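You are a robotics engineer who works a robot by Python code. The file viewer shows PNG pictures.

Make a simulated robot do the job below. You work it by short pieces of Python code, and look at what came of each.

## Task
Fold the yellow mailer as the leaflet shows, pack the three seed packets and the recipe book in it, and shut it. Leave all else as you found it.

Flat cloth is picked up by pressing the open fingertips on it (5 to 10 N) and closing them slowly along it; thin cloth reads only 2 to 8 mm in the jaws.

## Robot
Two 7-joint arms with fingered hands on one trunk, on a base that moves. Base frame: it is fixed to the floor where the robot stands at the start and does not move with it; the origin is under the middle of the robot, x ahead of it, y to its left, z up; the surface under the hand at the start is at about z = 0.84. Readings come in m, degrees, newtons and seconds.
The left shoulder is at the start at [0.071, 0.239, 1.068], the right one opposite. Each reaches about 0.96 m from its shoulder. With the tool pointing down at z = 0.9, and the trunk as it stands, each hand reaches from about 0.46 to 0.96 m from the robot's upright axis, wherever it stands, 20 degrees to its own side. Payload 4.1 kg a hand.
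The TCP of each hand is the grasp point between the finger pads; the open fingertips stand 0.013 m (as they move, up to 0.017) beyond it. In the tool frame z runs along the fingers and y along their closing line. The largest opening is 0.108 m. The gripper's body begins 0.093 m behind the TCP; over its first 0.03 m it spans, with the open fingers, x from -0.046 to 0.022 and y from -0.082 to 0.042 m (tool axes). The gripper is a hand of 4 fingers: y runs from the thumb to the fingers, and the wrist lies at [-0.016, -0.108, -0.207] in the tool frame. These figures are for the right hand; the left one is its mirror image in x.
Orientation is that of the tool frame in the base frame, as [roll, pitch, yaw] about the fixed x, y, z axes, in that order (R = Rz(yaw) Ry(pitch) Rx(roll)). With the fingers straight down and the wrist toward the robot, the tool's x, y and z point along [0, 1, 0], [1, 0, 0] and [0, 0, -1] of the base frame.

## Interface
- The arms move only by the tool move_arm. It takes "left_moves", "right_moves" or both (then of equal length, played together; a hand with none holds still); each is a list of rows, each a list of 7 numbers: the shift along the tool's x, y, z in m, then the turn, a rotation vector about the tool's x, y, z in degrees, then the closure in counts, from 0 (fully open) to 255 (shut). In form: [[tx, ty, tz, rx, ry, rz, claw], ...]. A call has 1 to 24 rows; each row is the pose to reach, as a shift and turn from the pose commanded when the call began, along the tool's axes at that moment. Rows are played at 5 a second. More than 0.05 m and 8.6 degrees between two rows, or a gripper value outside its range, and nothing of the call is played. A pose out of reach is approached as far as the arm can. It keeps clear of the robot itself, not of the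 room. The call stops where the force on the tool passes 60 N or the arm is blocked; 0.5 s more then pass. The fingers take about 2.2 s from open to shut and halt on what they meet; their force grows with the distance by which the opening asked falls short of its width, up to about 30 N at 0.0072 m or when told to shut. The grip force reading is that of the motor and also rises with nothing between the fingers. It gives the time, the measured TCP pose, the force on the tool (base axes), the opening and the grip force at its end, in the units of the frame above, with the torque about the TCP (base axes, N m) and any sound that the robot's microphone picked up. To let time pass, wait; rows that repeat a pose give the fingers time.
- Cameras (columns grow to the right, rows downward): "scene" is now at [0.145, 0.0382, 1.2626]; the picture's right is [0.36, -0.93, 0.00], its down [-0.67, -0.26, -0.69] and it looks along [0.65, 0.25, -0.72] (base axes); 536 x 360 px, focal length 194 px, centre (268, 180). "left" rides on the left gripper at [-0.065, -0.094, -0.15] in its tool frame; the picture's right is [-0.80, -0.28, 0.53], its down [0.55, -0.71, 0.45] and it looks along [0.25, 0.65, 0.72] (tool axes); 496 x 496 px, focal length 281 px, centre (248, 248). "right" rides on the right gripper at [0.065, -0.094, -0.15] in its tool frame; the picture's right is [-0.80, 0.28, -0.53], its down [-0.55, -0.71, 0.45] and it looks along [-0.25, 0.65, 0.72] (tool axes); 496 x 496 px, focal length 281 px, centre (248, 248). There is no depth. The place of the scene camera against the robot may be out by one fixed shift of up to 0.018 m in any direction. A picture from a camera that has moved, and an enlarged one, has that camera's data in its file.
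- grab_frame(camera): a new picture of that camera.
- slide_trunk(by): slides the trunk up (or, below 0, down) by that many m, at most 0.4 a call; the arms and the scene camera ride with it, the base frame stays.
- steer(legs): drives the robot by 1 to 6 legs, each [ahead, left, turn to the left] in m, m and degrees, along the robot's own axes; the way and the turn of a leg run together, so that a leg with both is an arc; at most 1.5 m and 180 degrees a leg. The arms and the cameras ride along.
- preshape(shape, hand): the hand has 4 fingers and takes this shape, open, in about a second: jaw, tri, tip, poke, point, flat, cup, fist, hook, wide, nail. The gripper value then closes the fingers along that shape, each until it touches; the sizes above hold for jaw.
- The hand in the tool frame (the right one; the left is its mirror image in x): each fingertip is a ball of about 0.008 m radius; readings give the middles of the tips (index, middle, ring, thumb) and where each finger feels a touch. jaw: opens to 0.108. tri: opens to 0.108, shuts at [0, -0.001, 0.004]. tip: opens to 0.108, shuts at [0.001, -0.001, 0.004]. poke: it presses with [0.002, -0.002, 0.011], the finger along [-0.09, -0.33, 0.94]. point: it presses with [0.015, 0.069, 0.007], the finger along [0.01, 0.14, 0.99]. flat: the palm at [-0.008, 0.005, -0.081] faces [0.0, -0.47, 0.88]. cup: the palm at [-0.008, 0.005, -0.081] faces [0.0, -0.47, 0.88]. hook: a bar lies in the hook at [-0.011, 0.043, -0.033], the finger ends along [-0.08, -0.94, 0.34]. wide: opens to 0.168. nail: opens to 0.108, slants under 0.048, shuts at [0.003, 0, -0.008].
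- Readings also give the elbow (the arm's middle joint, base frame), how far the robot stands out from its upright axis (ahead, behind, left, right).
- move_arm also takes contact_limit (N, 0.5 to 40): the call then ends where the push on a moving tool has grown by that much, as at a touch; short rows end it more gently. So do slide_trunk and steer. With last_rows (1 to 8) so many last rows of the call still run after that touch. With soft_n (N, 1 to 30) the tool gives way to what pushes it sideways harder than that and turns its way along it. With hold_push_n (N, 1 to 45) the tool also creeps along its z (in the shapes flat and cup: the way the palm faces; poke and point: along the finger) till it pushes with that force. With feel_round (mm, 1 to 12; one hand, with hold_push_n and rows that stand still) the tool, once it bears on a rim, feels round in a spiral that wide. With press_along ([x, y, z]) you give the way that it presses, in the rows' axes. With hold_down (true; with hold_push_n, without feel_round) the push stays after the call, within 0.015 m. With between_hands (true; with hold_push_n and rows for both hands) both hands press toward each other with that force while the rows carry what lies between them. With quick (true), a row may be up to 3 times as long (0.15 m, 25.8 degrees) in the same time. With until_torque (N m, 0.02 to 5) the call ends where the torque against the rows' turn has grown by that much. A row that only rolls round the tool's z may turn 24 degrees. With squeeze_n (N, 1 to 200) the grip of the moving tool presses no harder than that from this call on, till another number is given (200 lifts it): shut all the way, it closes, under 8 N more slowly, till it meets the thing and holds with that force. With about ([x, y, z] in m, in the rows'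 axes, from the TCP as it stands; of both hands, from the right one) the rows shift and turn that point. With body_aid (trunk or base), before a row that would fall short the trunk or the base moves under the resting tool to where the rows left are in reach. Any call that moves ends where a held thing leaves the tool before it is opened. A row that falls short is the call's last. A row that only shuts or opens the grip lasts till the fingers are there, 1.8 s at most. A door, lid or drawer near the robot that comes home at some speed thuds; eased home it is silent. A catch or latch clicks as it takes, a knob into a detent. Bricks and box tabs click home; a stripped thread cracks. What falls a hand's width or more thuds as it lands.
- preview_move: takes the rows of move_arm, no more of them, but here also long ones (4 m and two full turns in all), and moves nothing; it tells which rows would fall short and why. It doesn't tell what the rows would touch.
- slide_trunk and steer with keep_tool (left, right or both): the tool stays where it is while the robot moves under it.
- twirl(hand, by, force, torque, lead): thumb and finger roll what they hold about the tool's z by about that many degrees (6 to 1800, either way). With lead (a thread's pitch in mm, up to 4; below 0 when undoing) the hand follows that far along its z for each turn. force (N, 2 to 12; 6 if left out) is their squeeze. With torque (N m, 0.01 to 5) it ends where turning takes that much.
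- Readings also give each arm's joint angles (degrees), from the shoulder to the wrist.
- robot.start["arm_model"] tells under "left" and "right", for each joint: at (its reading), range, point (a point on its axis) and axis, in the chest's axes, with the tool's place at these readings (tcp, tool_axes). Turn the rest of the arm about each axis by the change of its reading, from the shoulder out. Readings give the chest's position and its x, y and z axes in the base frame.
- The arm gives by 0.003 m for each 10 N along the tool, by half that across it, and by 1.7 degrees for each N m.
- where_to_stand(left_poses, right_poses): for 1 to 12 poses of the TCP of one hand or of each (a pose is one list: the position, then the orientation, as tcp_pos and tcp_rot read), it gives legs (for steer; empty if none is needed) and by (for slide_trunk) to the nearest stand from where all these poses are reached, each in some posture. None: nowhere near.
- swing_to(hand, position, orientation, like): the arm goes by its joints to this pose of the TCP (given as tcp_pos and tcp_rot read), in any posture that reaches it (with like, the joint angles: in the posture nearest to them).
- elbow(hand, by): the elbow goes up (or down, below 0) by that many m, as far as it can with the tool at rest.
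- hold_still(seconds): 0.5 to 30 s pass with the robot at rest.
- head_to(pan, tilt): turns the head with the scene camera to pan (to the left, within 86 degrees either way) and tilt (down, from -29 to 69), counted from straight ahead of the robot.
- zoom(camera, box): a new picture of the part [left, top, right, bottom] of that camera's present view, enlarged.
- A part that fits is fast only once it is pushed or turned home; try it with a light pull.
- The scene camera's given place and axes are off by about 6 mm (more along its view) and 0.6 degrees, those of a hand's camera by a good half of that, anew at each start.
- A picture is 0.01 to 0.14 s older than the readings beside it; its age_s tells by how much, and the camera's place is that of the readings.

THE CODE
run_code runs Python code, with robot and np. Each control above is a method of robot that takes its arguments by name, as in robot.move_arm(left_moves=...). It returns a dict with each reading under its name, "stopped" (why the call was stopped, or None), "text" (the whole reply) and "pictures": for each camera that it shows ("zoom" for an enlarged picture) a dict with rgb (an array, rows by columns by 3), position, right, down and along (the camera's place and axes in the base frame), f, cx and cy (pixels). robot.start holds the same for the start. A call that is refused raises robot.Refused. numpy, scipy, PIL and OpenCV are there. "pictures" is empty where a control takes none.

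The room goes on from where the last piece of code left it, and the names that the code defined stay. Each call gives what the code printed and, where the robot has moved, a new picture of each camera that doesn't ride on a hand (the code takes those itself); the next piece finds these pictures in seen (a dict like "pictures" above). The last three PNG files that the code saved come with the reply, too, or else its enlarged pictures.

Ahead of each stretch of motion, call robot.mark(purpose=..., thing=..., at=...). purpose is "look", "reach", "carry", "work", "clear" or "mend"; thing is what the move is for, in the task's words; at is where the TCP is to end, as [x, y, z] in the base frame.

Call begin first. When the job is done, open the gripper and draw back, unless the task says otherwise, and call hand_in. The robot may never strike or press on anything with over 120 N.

Request:
begin()

```text
The code runs in /workdir/runs/start0.
t: 0.0
left_tcp_pos: [0.4548, 0.4986, 1.057]
left_tcp_rot: [-179.9, 0.0, 90.1]
left_wrist_force: [0.2, 0.0, 0.2]
left_torque: [-0.01, 0.01, -0.03]
left_width: 0.1076
left_grasp_force: 0.0
left_shape: jaw
left_fingertips: [[-0.0083, 0.0614, 0.0044], [0.0102, 0.0609, 0.0027], [0.0279, 0.0618, 0.0003], [0.0075, -0.0606, 0.0019]]
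left_joint angles: [1.7, 84.0, 38.1, 128.3, 87.3, -95.2, 34.9]
left_elbow: [0.0991, 0.6228, 1.0469]
right_tcp_pos: [0.6112, 0.1106, 1.0487]
right_tcp_rot: [-179.8, 0.1, 90.0]
right_wrist_force: [0.1, -0.4, 0.4]
right_torque: [-0.01, 0.01, 0.0]
right_width: 0.1079
right_grasp_force: 0.1
right_shape: jaw
right_fingertips: [[0.0092, 0.0605, 0.004], [-0.0103, 0.0623, 0.0039], [-0.0277, 0.0623, 0.0004], [-0.0069, -0.0611, 0.002]]
right_joint angles: [104.8, 27.1, -63.9, 80.6, -111.0, 93.8, -106.9]
right_elbow: [0.4579, -0.2359, 1.2096]
trunk travel left (down, up): [-0.575, 0.365]
robot x, y, heading: [0.0019, -0.0004, -0.1]
stands out: [0.694, 0.289, 0.698, 0.314]
chest position: [0.0032, 0.0026, 1.0676]
chest axes: [[1.0, 0.0, -0.0034], [0.0, 1.0, -0.0023], [0.0034, 0.0023, 1.0]]
head pan, tilt: [21.3, 45.8]
at 0 s; pictures: scene
```

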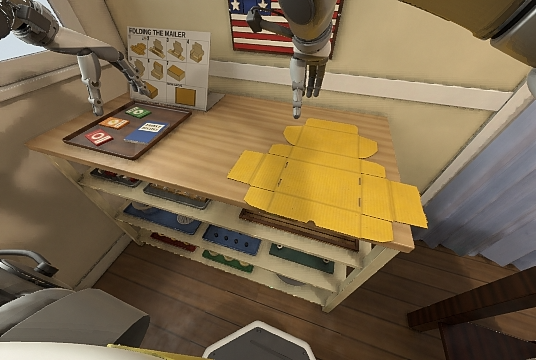

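```python
from PIL import Image
import os, json
print(os.getcwd(), robot.start.keys())
p=robot.start['pictures']['scene']
print({k:v for k,v in p.items() if k!='rgb'})
z1=robot.zoom(camera='scene',box=[120,20,220,115])
z2=robot.zoom(camera='scene',box=[215,100,440,255])
z3=robot.zoom(camera='scene',box=[50,85,200,175])
print({k:v for k,v in z1['pictures']['zoom'].items() if k!='rgb'}, z1['pictures']['zoom']['rgb'].shape)
print(robot.start['arm_model'])
```

```text
/workdir/runs/start0 dict_keys(['stopped', 'text', 't', 'left_tcp_pos', 'left_tcp_rot', 'left_wrist_force', 'left_torque', 'left_width', 'left_grasp_force', 'left_shape', 'left_fingertips', 'left_joint angles', 'left_elbow', 'right_tcp_pos', 'right_tcp_rot', 'right_wrist_force', 'right_torque', 'right_width', 'right_grasp_force', 'right_shape', 'right_fingertips', 'right_joint angles', 'right_elbow', 'trunk travel left (down, up)', 'robot x, y, heading', 'stands out', 'chest position', 'chest axes', 'head pan, tilt', 'pictures', 'arm_model'])
{'position': array([0.145 , 0.0382, 1.2626]), 'right': array([ 3.625e-01, -9.320e-01,  9.000e-04]), 'down': array([-0.6705, -0.2615, -0.6943]), 'along': array([ 0.6473,  0.251 , -0.7197]), 'f': 194.4, 'cx': 268.0, 'cy': 180.0, 'age_s': 0.031}
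{'position': array([0.145 , 0.0382, 1.2626]), 'right': array([ 3.625e-01, -9.320e-01,  9.000e-04]), 'down': array([-0.6705, -0.2615, -0.6943]), 'along': array([ 0.6473,  0.251 , -0.7197]), 'f': 736.8, 'cx': 639.4, 'cy': 606.3, 'age_s': 0.031} (360, 536, 3)
{'left': {'at': [1.74, 83.99, 38.05, 128.26, 87.32, -95.15, 34.89], 'range': [[-66.0, 170.0], [-23.0, 147.0], [-147.0, 147.0], [2.0, 144.0], [-164.0, 164.0], [-115.0, 115.0], [-172.0, 172.0]], 'point': [[0.0663, 0.1632, 0.0009], [0.067, 0.2368, 0.0011], [0.0684, 0.351, -0.0106], [0.0959, 0.6194, -0.0179], [0.1741, 0.5847, 0.0517], [0.3373, 0.5097, 0.2012], [0.3707, 0.5099, 0.1575]], 'axis': [[0.001, -0.9546, -0.2977], [0.9994, -0.009, 0.0324], [-0.0123, -0.9947, 0.1021], [0.6407, -0.0863, -0.7629], [-0.5952, 0.572, -0.5645], [-0.4546, -0.8189, -0.3504], [-0.6065, -0.0035, 0.7951]], 'slides': [False, False, False, False, False, False, False], 'tcp': [0.4468, 0.4944, -0.0051], 'tool_axes': [[-0.0002, 1.0, 0.0042], [1.0, 0.0002, 0.0059], [0.0059, 0.0042, -1.0]]}, 'right': {'at': [104.84, 27.09, -63.86, 80.63, -111.01, 93.77, -106.85], 'range': [[-66.0, 170.0], [-23.0, 147.0], [-147.0, 147.0], [2.0, 144.0], [-164.0, 164.0], [-115.0, 115.0], [-172.0, 172.0]], 'point': [[0.0663, -0.1681, 0.0001], [0.0873, -0.2337, 0.0262], [0.1965, -0.2441, 0.06], [0.4526, -0.2374, 0.1449], [0.5021, -0.1444, 0.1776], [0.4952, 0.0888, 0.1917], [0.5285, 0.089, 0.148]], 'axis': [[-0.001, -0.956, 0.2933], [0.2593, -0.2835, -0.9233], [0.9513, -0.0904, 0.2949], [-0.3063, -0.1661, 0.9373], [0.1901, 0.9542, 0.2312], [-0.7609, 0.292, -0.5794], [0.6065, 0.0029, -0.7951]], 'slides': [False, False, False, False, False, False, False], 'tcp': [0.6046, 0.1058, -0.0146], 'tool_axes': [[0.0, 1.0, 0.0036], [1.0, 0.0, 0.0059], [0.0059, 0.0036, -1.0]]}}
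at 0 s; pictures: 002_zoom.png, 003_zoom.png, 004_zoom.png
```

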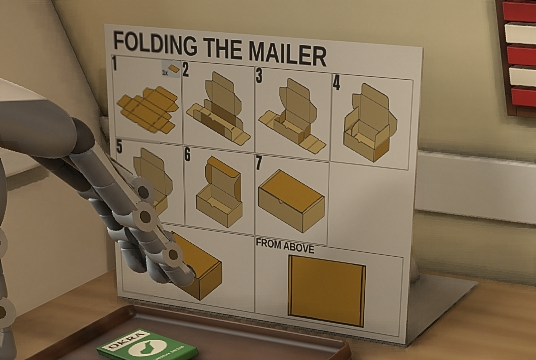

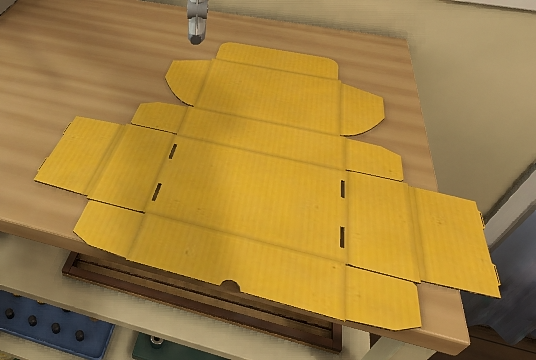

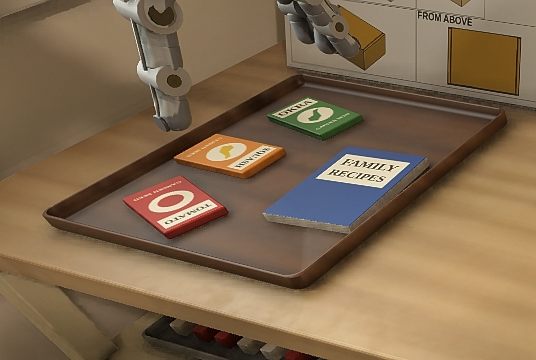

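```python
def save(p,name,scale=1):
    im=Image.fromarray(np.asarray(p['rgb']).astype(np.uint8))
    if scale!=1: im=im.resize((int(im.width*scale),int(im.height*scale)),Image.LANCZOS)
    im.save(name)
def Z(cam,box):
    return robot.zoom(camera=cam,box=box)['pictures']['zoom']
def G(cam):
    return robot.grab_frame(camera=cam)['pictures'][cam]
a=Z('scene',[126,35,171,65]); save(a,'a.png',2)
b=Z('scene',[160,36,208,68]); save(b,'b.png',2)
c=Z('scene',[130,56,190,90]); save(c,'c.png',2)
```

```text
at 0 s; pictures: a.png, b.png, c.png
```

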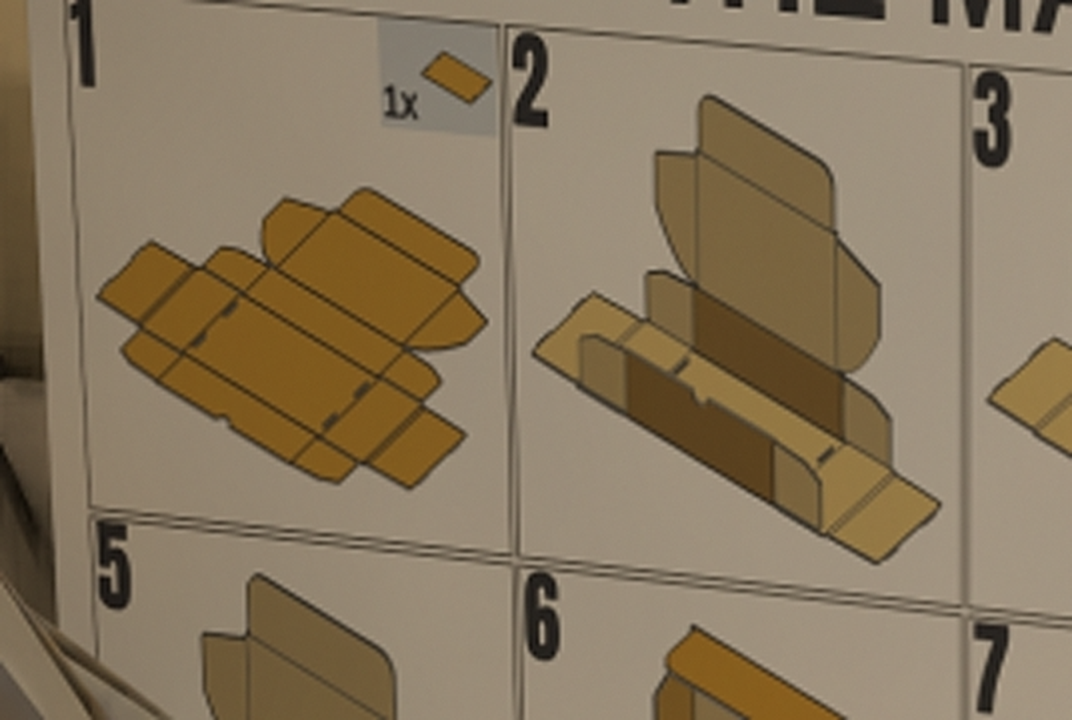

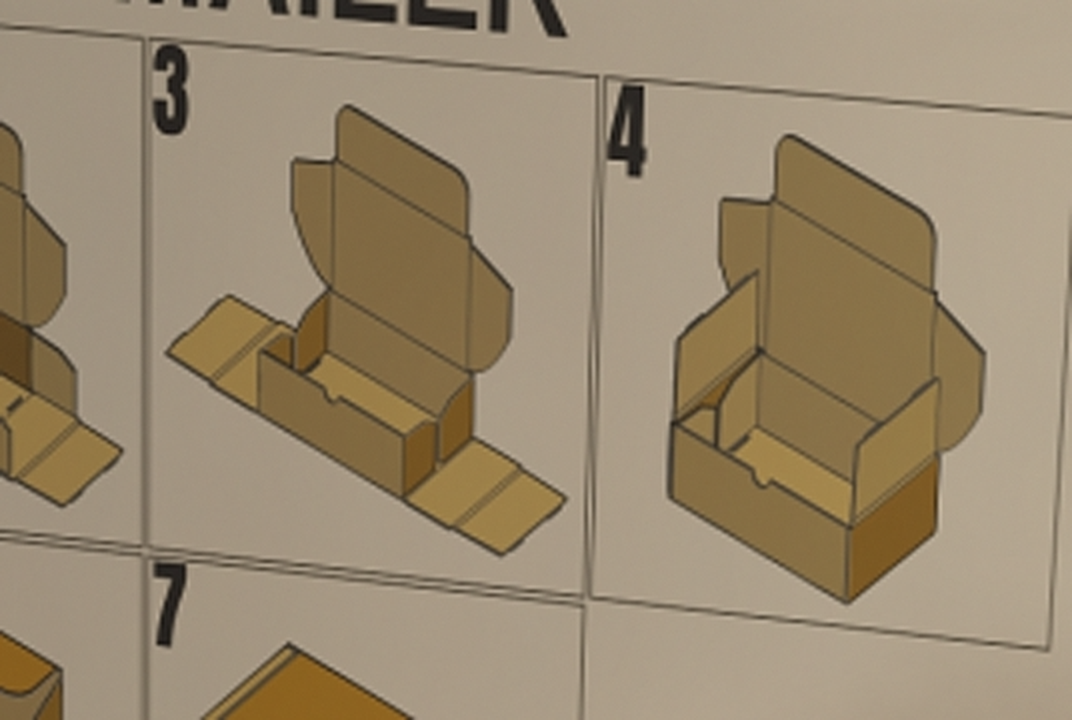

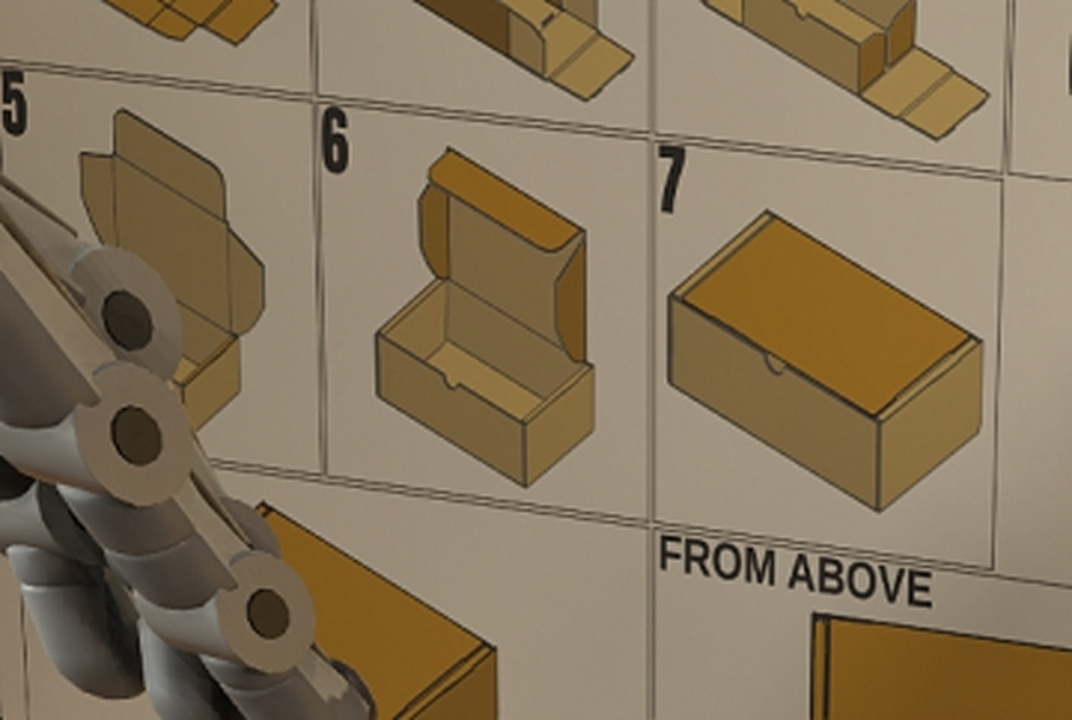

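```python
l=G('left'); r=G('right'); save(l,'l.png',2); save(r,'r.png',2)
for p in (l,r): print({k:v for k,v in p.items() if k!='rgb'})
```

```text
{'position': array([0.3589, 0.4339, 1.2077]), 'right': array([-0.2824, -0.7984, -0.5318]), 'down': array([-0.706 ,  0.5483, -0.4482]), 'along': array([ 0.6494,  0.249 , -0.7186]), 'f': 281.1, 'cx': 248.0, 'cy': 248.0, 'age_s': 0.034}
{'position': array([0.5187, 0.1754, 1.1985]), 'right': array([ 0.2845, -0.7962,  0.5339]), 'down': array([-0.7046, -0.5513, -0.4468]), 'along': array([ 0.6501, -0.2491, -0.7179]), 'f': 281.1, 'cx': 248.0, 'cy': 248.0, 'age_s': 0.043}
at 0 s; pictures: l.png, r.png
```

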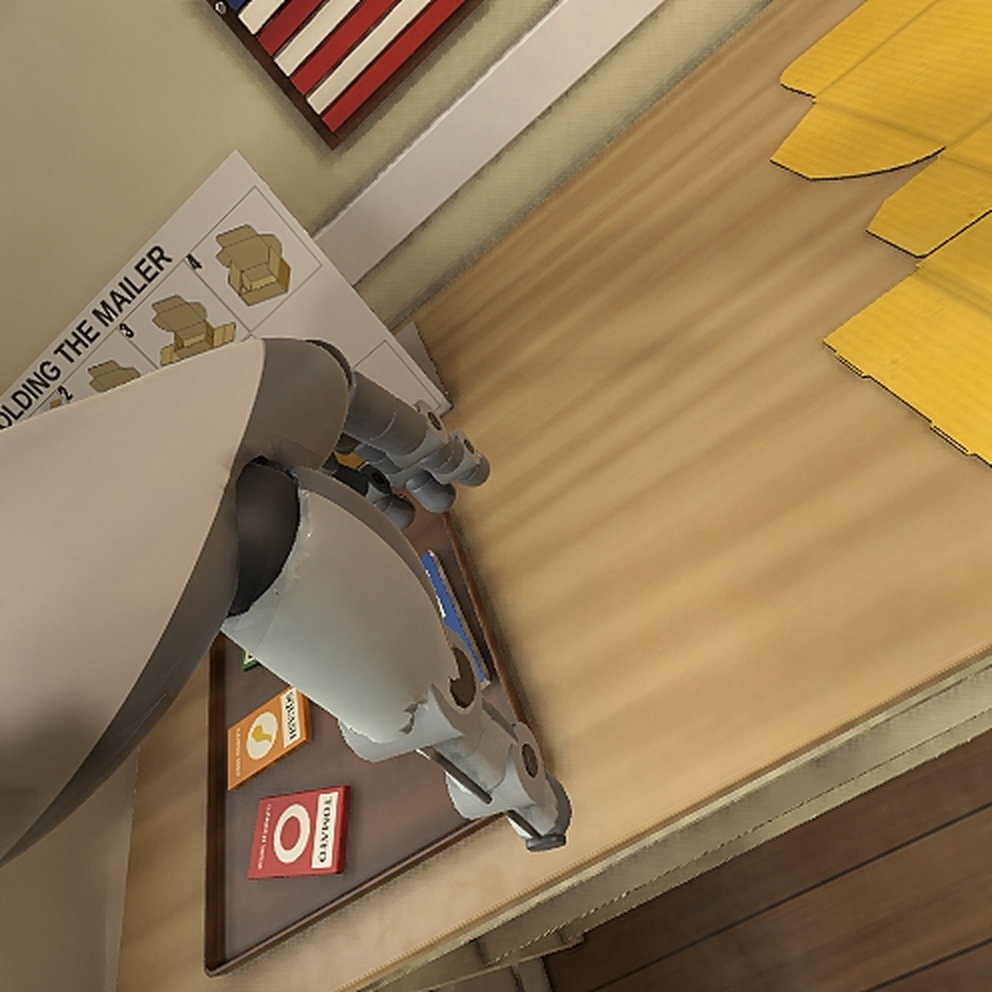

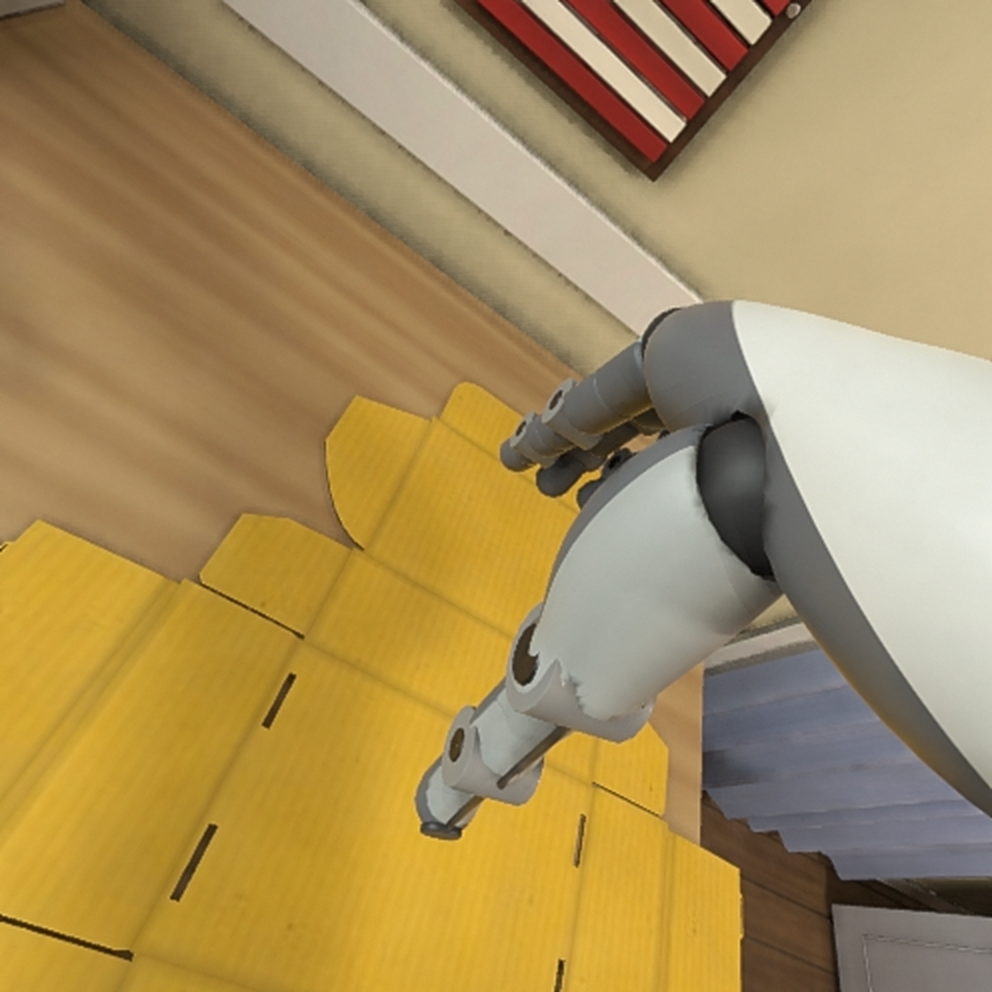

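```python
import cv2
from scipy.spatial.transform import Rotation as Rot
def proj(p,P):
    P=np.asarray(P,float); d=P-p['position']
    z=d@p['along']
    return np.stack([p['cx']+p['f']*(d@p['right'])/z, p['cy']+p['f']*(d@p['down'])/z],-1)
def ray(p,u,v):
    d=p['along']+p['right']*(u-p['cx'])/p['f']+p['down']*(v-p['cy'])/p['f']
    return d/np.linalg.norm(d)
def onz(p,u,v,z):
    d=ray(p,u,v); t=(z-p['position'][2])/d[2]; return p['position']+t*d
def tri(obs):
    A=np.zeros((3,3)); b=np.zeros(3)
    for p,u,v in obs:
        d=ray(p,u,v); M=np.eye(3)-np.outer(d,d); A+=M; b+=M@p['position']
    X=np.linalg.solve(A,b)
    return X,[float(np.linalg.norm(np.cross(X-p['position'],ray(p,u,v)))) for p,u,v in obs]
def ortho(p,z,x0,x1,y0,y1,res=0.0007,grid=0.05):
    xs=np.arange(x1,x0,-res); ys=np.arange(y1,y0,-res)
    X,Y=np.meshgrid(xs,ys,indexing='ij')
    uv=proj(p,np.stack([X,Y,np.full_like(X,z)],-1)).astype(np.float32)
    im=cv2.remap(np.ascontiguousarray(p['rgb']).astype(np.uint8),uv[...,0]-0.5,uv[...,1]-0.5,cv2.INTER_CUBIC)
    if grid:
        for x in np.arange(np.ceil(x0/grid)*grid,x1,grid):
            r=int(round((x1-x)/res)); im[r:r+1,::4]=(0,0,255); cv2.putText(im,'%.2f'%x,(0,r-2),0,0.4,(0,0,255),1)
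        for y in np.arange(np.ceil(y0/grid)*grid,y1,grid):
            c=int(round((y1-y)/res)); im[::4,c:c+1]=(0,0,255); cv2.putText(im,'%.2f'%y,(c+2,12),0,0.4,(0,0,255),1)
    return im
zs=z2['pictures']['zoom']
Image.fromarray(ortho(zs,0.84,0.3,0.95,-0.4,0.4)).save('o1.png')
Image.fromarray(ortho(r,0.84,0.3,0.95,-0.4,0.4)).save('o2.png')
s0=G('scene')
Image.fromarray(ortho(s0,0.84,0.2,1.1,-0.45,1.05,res=0.0012,grid=0.1)).save('o3.png')
```

```text
at 0 s; pictures: o1.png, o2.png, o3.png
```

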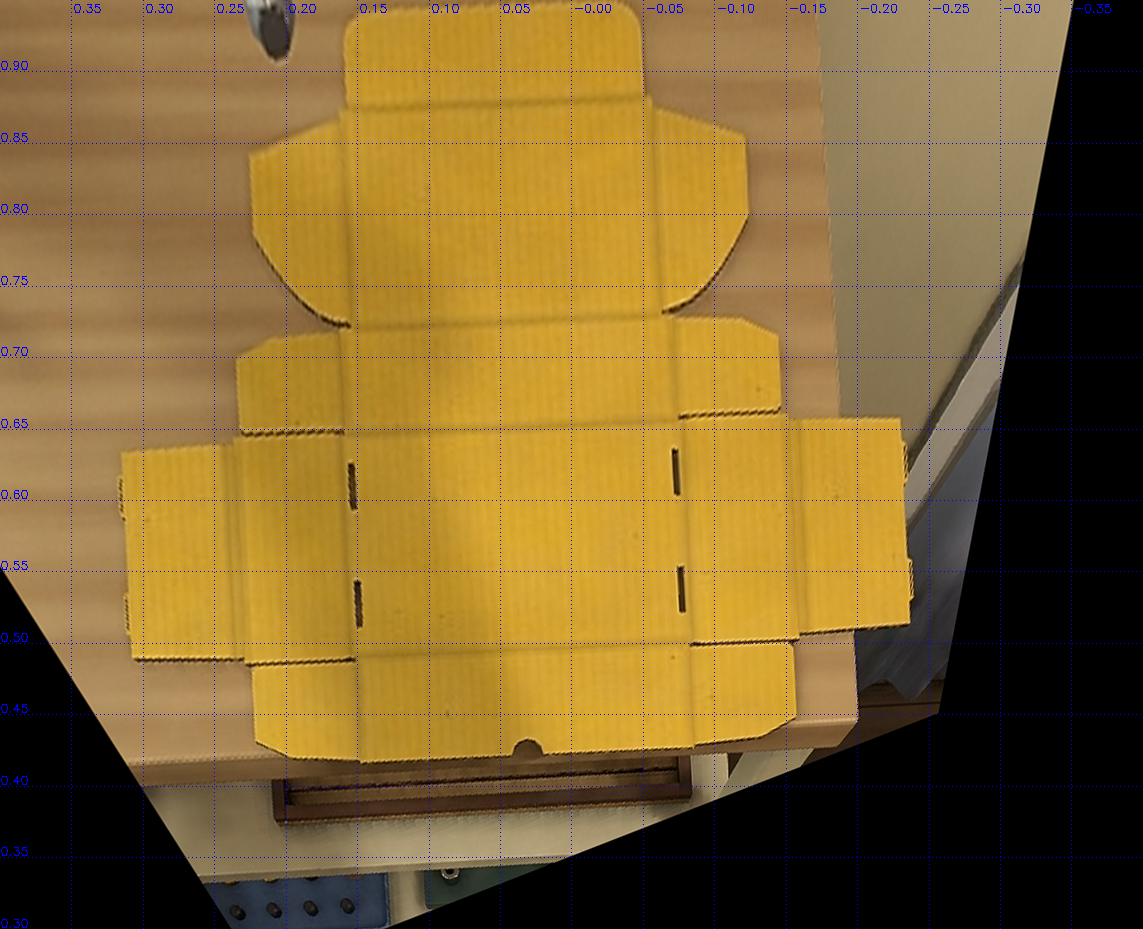

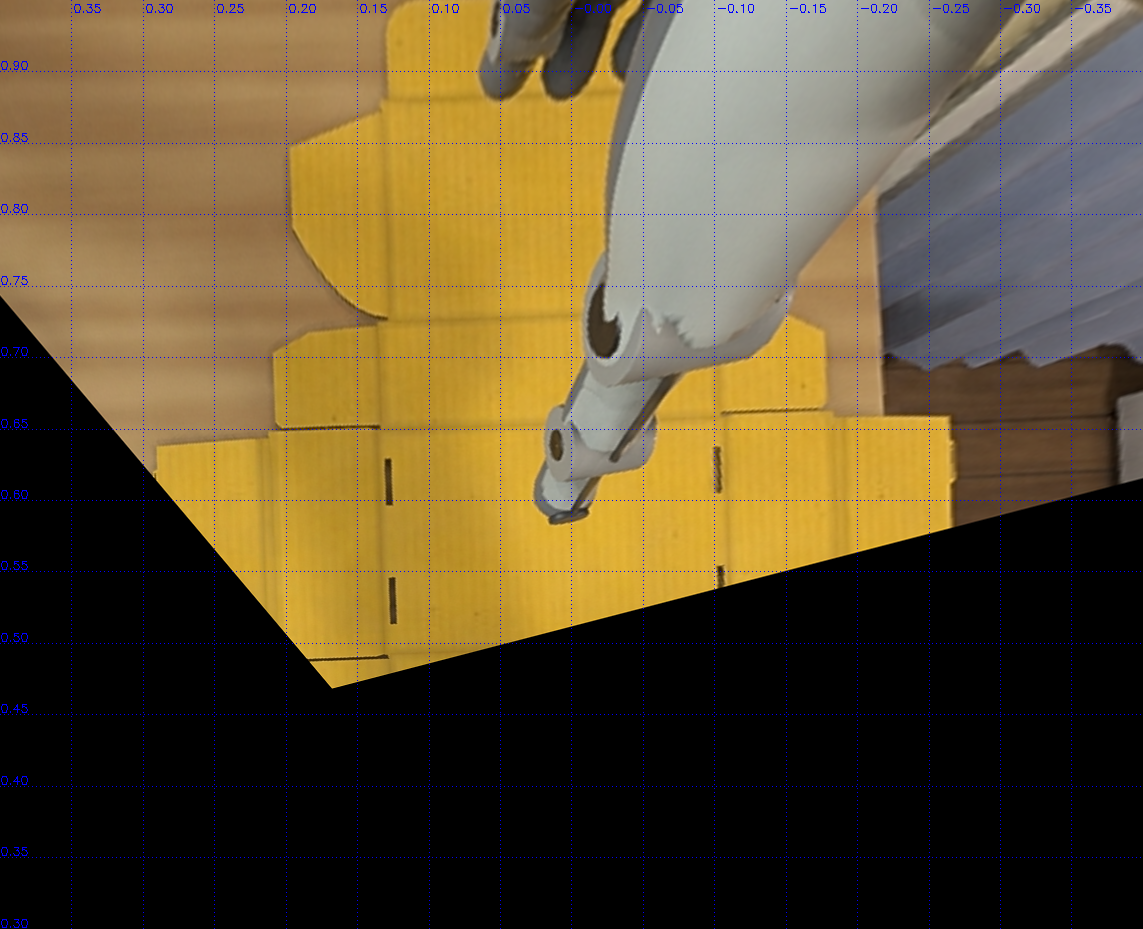

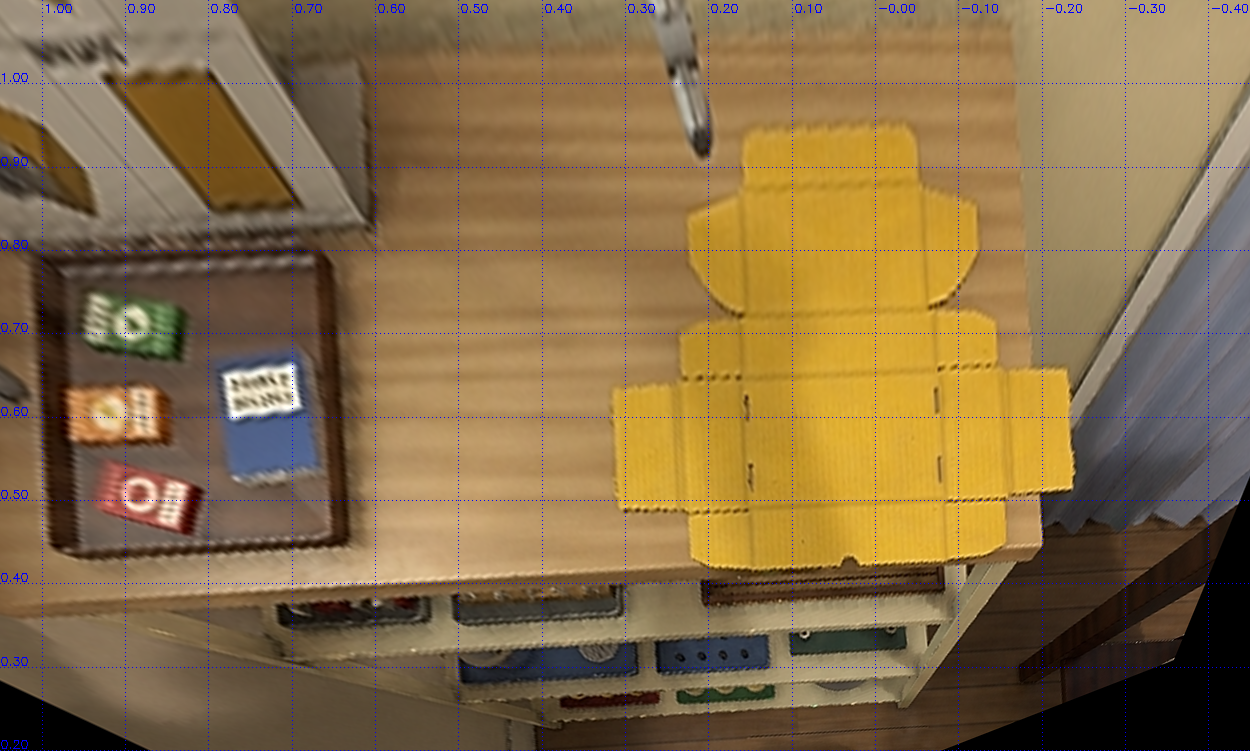

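```python
zA=Z('scene',[220,135,310,195]); save(zA,'a.png',2)
zB=Z('scene',[345,165,435,255]); save(zB,'b.png',2)
zC=Z('scene',[275,95,385,168]); save(zC,'c.png',2)
```

```text
at 0 s; pictures: a.png, b.png, c.png
```

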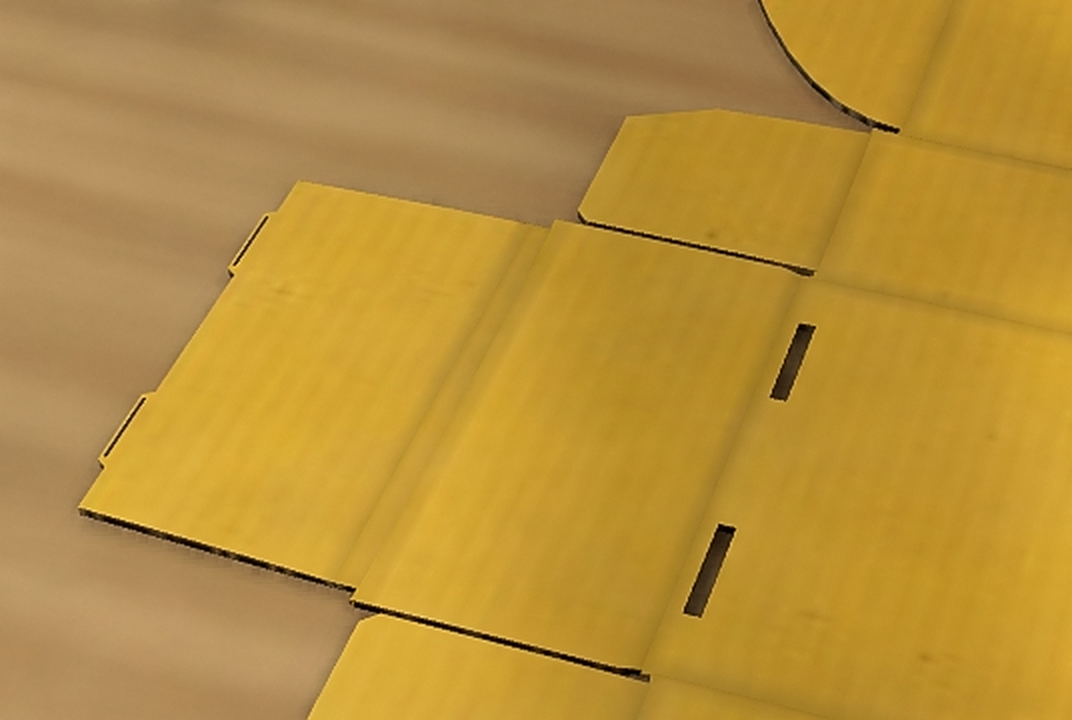

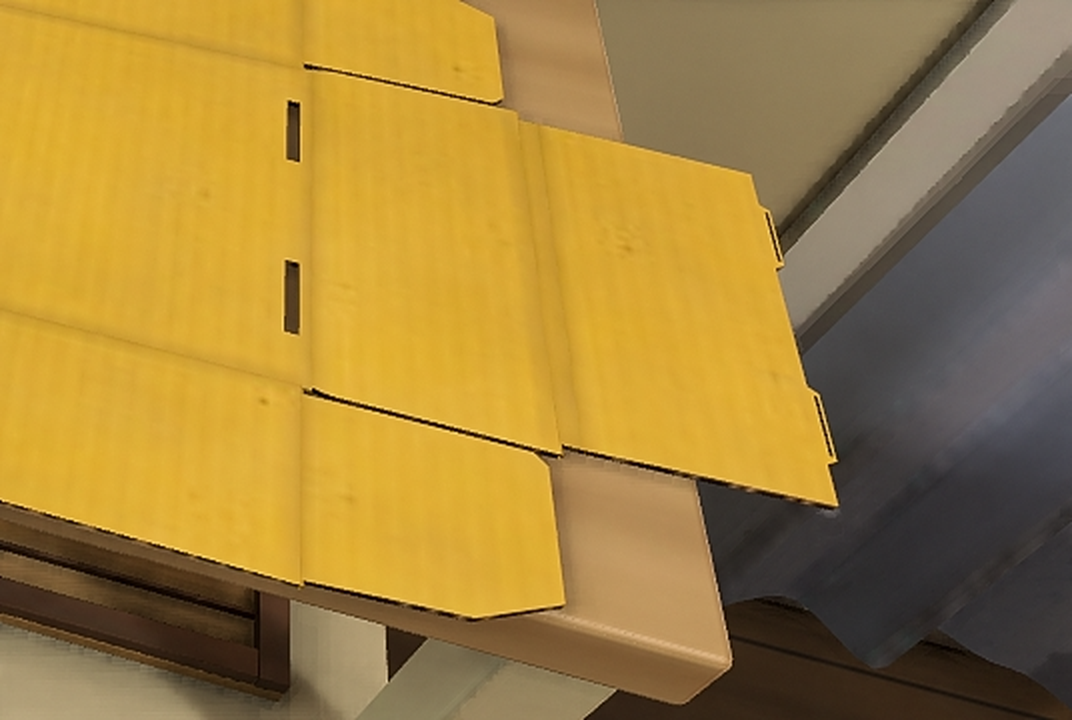

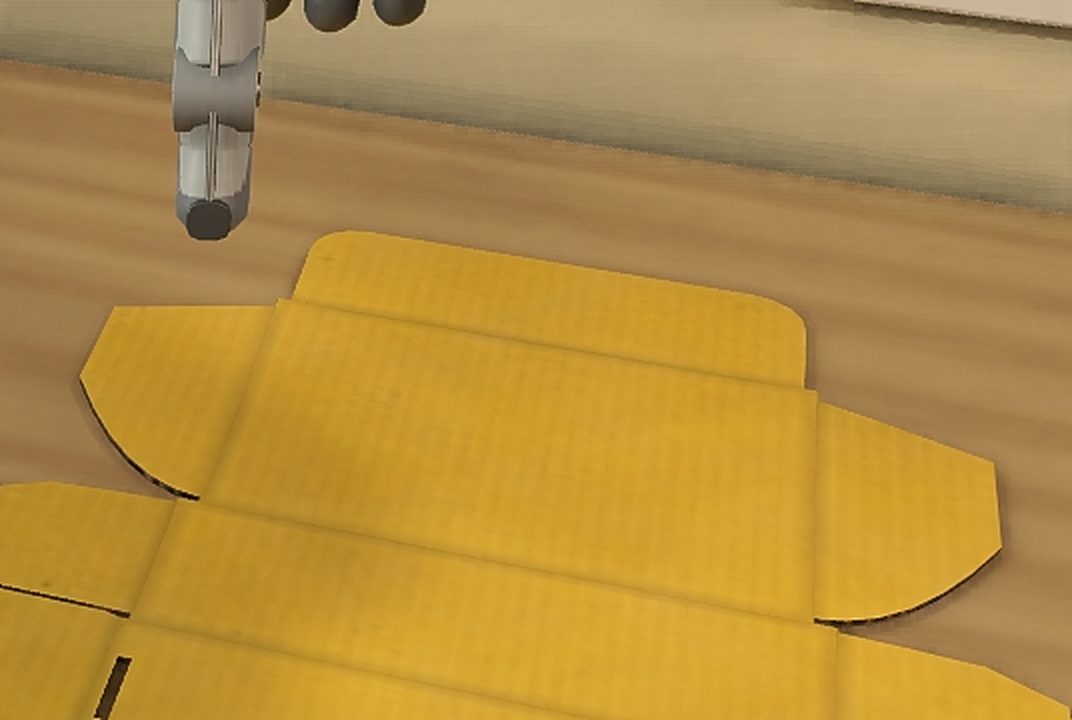

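```python
lA=Z('left',[376,10,496,130]); save(lA,'a.png',2)
lB=Z('left',[386,125,496,235]); save(lB,'b.png',2)
rA=Z('right',[0,170,250,420]); save(rA,'c.png',2)
```

```text
at 0 s; pictures: a.png, b.png, c.png
```

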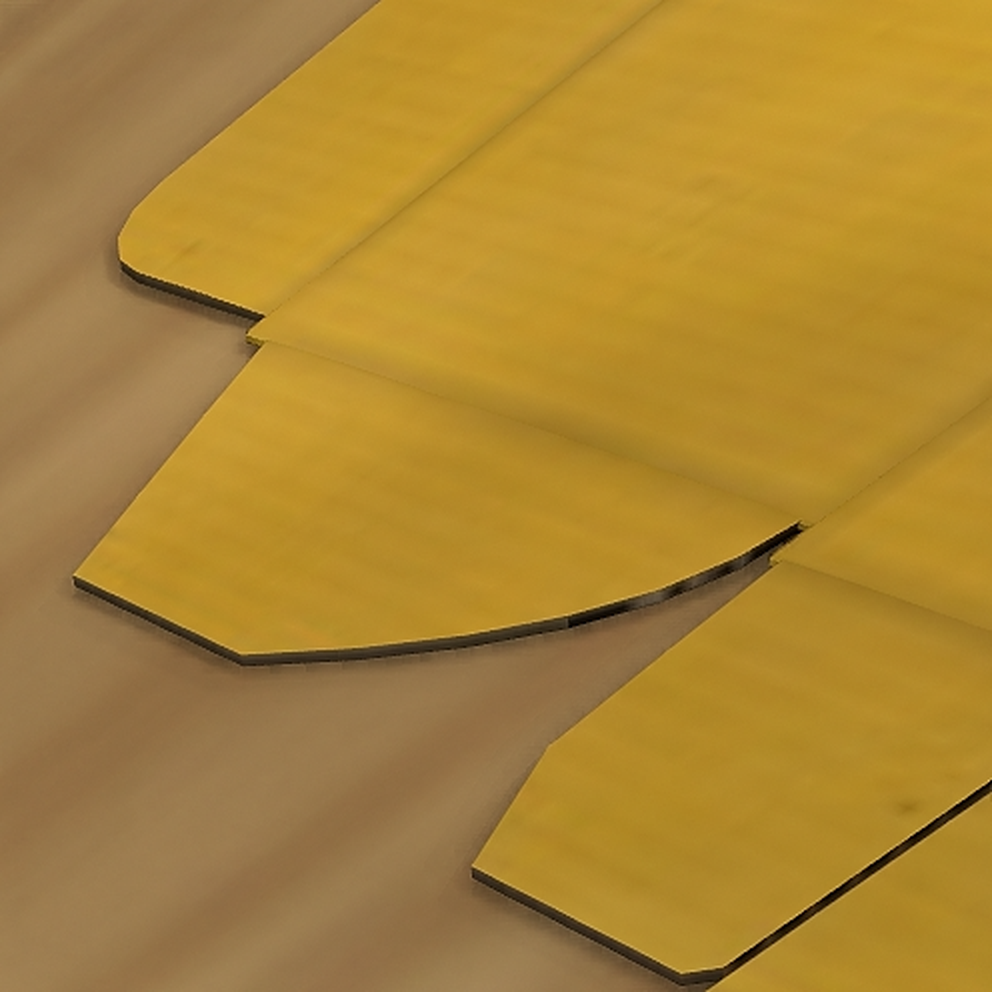

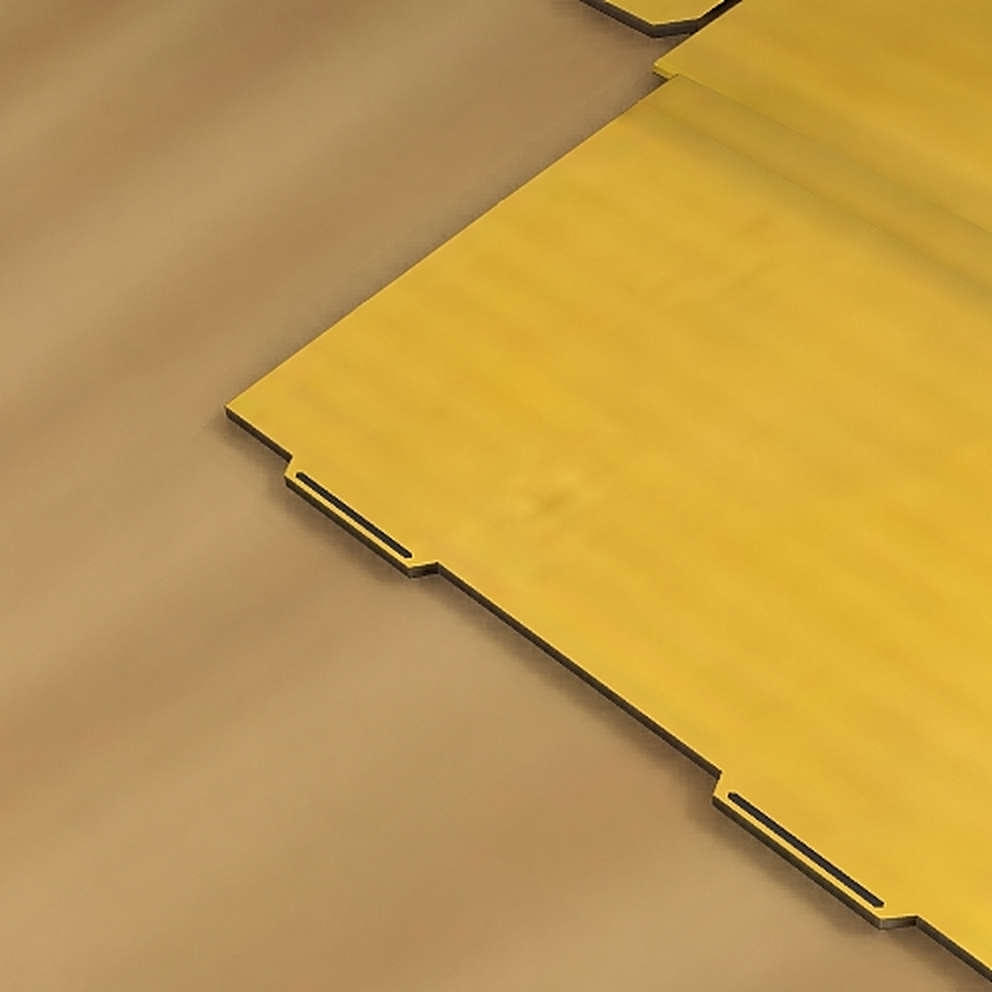

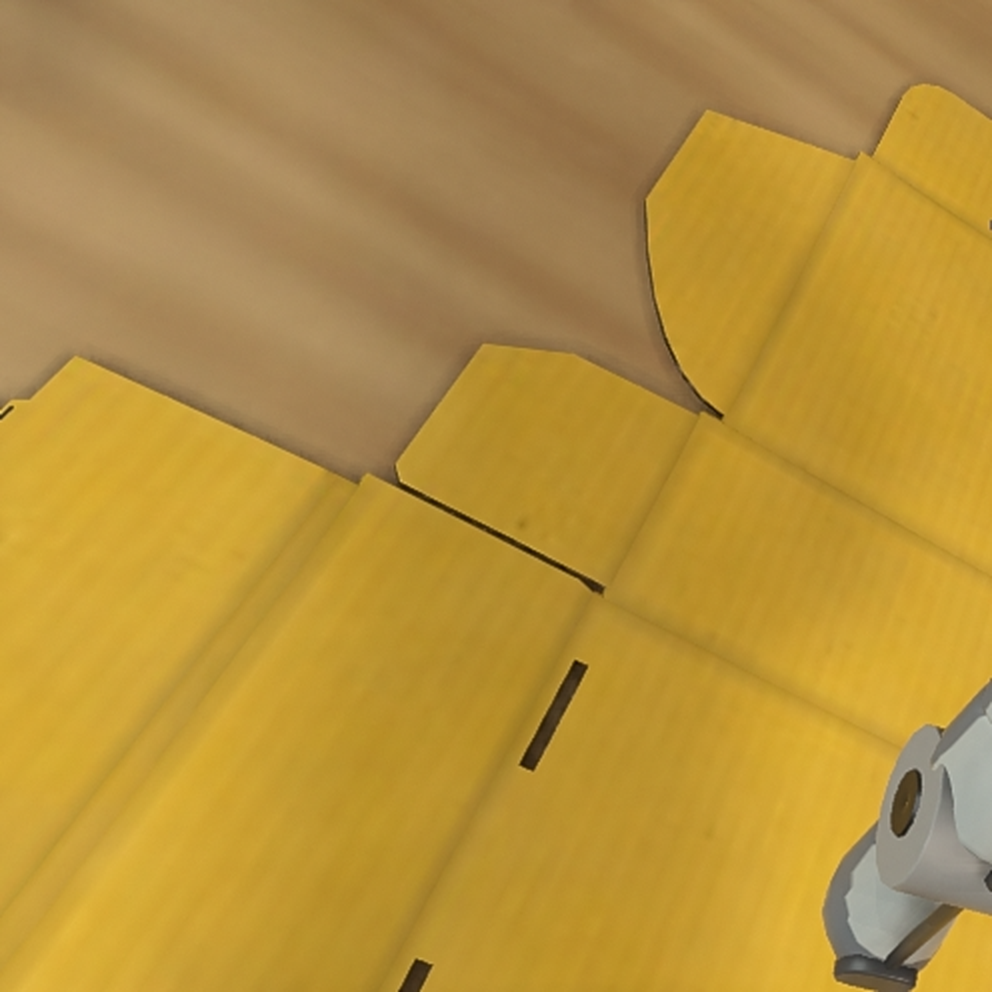

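```python
from scipy.optimize import least_squares
CAL={'scene':np.zeros(6),'left':np.zeros(6),'right':np.zeros(6)}
def corr(p,c):
    q=dict(p); M=np.stack([p['right'],p['down'],p['along']],1)
    U,_,Vt=np.linalg.svd(M); M=U@Vt
    M2=M@Rot.from_rotvec(c[3:]).as_matrix()
    q['position']=p['position']+M@c[:3]; q['right'],q['down'],q['along']=M2.T
    return q
h=lambda *a:(a[0]/2,a[1]/2)
OB={
'Lin_back':[('scene',zA,*h(299,181)),('left',lB,*h(226,405)),('right',rA,*h(76,355))],
'Lout_back':[('scene',zA,*h(555,219)),('left',lB,*h(654,66)),('right',rA,*h(366,473))],
'LBear1':[('scene',zA,*h(626,117)),('left',lA,*h(472,868)),('right',rA,*h(483,344))],
'LBear2':[('scene',zA,*h(718,109)),('left',lA,*h(549,746)),('right',rA,*h(574,353))],
'Ldust1':[('scene',zC,*h(80,376)),('left',lA,*h(242,654)),('right',rA,*h(646,201))],
'Ldust2':[('scene',zC,*h(115,306)),('left',lA,*h(74,576)),('right',rA,*h(707,110))],
'lidL':[('scene',zC,*h(278,297)),('left',lA,*h(246,335)),('right',rA,*h(861,151))],
'slotLB1':[('scene',zA,*h(799,323)),('right',rA,*h(575,660))],
'slotLB2':[('scene',zA,*h(786,402)),('right',rA,*h(533,771))],
'slotLF1':[('scene',zA,*h(719,524)),('right',rA,*h(416,959))],
'backTL':[('scene',zA,*h(872,130)),('left',lA,*h(770,558)),('right',rA,*h(702,411))],
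'tab1a':[('scene',zA,*h(263,212)),('left',lB,*h(286,477))],
'tab1b':[('scene',zA,*h(228,269)),('left',lB,*h(412,570))],
'tab2a':[('scene',zA,*h(141,394)),('left',lB,*h(713,795))],
'tab2b':[('scene',zA,*h(98,461)),('left',lB,*h(882,920))],
'RBear1':[('scene',zB,*h(494,16)),('right',r,*h(668,746))],
'Rin_back':[('scene',zB,*h(751,175)),('right',r,*h(740,868))],
'slotRB':[('scene',zB,*h(293,162)),('right',r,*h(577,866))],
}
def RM(rpy): return Rot.from_euler('xyz',rpy,degrees=True).as_matrix()
st=robot.start
thumbR=np.array(st['right_tcp_pos'])+RM(st['right_tcp_rot'])@np.array(st['right_fingertips'][3])
ringR=np.array(st['right_tcp_pos'])+RM(st['right_tcp_rot'])@np.array(st['right_fingertips'][2])
midR=np.array(st['right_tcp_pos'])+RM(st['right_tcp_rot'])@np.array(st['right_fingertips'][1])
print(proj(zC,thumbR)*2,proj(zC,midR)*2,proj(zC,ringR)*2, proj(r,thumbR)*2)
FIX=[('scene',zC,*h(211,200),thumbR,0.003),('scene',zC,*h(331,2),midR,0.003),('scene',zC,*h(399,-2),ringR,0.003)]
def BA(OB,FIX,pri={'scene':(0.011,0.6),'left':(0.003,0.35),'right':(0.003,0.35)}):
    names=list(OB); cams=['scene','left','right']
    X0=[tri([(corr(p,CAL[c]),u,v) for c,p,u,v in OB[n]])[0] for n in names]
    def res(x):
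        C={c:x[6*i:6*i+6] for i,c in enumerate(cams)}; out=[]
        for i,n in enumerate(names):
            X=x[18+3*i:21+3*i]
            for c,p,u,v in OB[n]:
                out+=list((proj(corr(p,C[c]),X)-(u,v))/0.8)
        for c,p,u,v,X,s in FIX:
            q=corr(p,C[c]); out+=list((proj(q,X)-(u,v))/(p['f']*s/np.linalg.norm(X-q['position'])))
        for c in cams:
            out+=list(C[c][:3]/pri[c][0])+list(C[c][3:]/np.radians(pri[c][1]))
        return np.array(out)
    s=least_squares(res,np.concatenate([CAL[c] for c in cams]+X0))
    print('cost',s.cost,len(s.fun))
    return {c:s.x[6*i:6*i+6] for i,c in enumerate(cams)},{n:s.x[18+3*i:21+3*i] for i,n in enumerate(names)}
np.set_printoptions(precision=4,suppress=True,linewidth=150)
C,PT=BA(OB,FIX)
for c in C: print(c,C[c][:3],np.degrees(C[c][3:]))
for n in PT: print(n,PT[n])
print(corr(zC,C['scene'])['position']-zC['position'])
```

```text
[305.66617255 225.57065575] [423.42302896  25.32706709] [490.63748924  22.15458581] [439.0318879  821.40361537]
cost 7.934304545259066 112
scene [ 0.015   0.0039 -0.0034] [-0.2134  0.7934  0.2773]
left [-0.0006  0.0018  0.0002] [-0.1133 -0.0416  0.0641]
right [-0.0015  0.0043  0.0032] [-0.1075 -0.1759  0.0369]
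Lin_back [0.6338 0.2876 0.8405]
Lout_back [0.6436 0.2106 0.8403]
LBear1 [0.6976 0.2075 0.8408]
LBear2 [0.7116 0.1825 0.8411]
Ldust1 [0.7827 0.1937 0.8415]
Ldust2 [0.8376 0.1957 0.8417]
lidL [0.8692 0.1334 0.8419]
slotLB1 [0.6246 0.1308 0.841 ]
slotLB2 [0.5931 0.1251 0.8403]
slotLF1 [0.5431 0.1277 0.8407]
backTL [0.7188 0.1357 0.8407]
tab1a [0.6154 0.2905 0.8411]
tab1b [0.5897 0.2891 0.84  ]
tab2a [0.5345 0.2875 0.8402]
tab2b [0.5084 0.2863 0.8395]
RBear1 [ 0.7148 -0.1714  0.84  ]
Rin_back [ 0.6538 -0.2558  0.8413]
slotRB [ 0.6015 -0.0987  0.8405]
[ 0.0006 -0.0159 -0.0003]
at 0 s; pictures: none, as the robot has not moved
```

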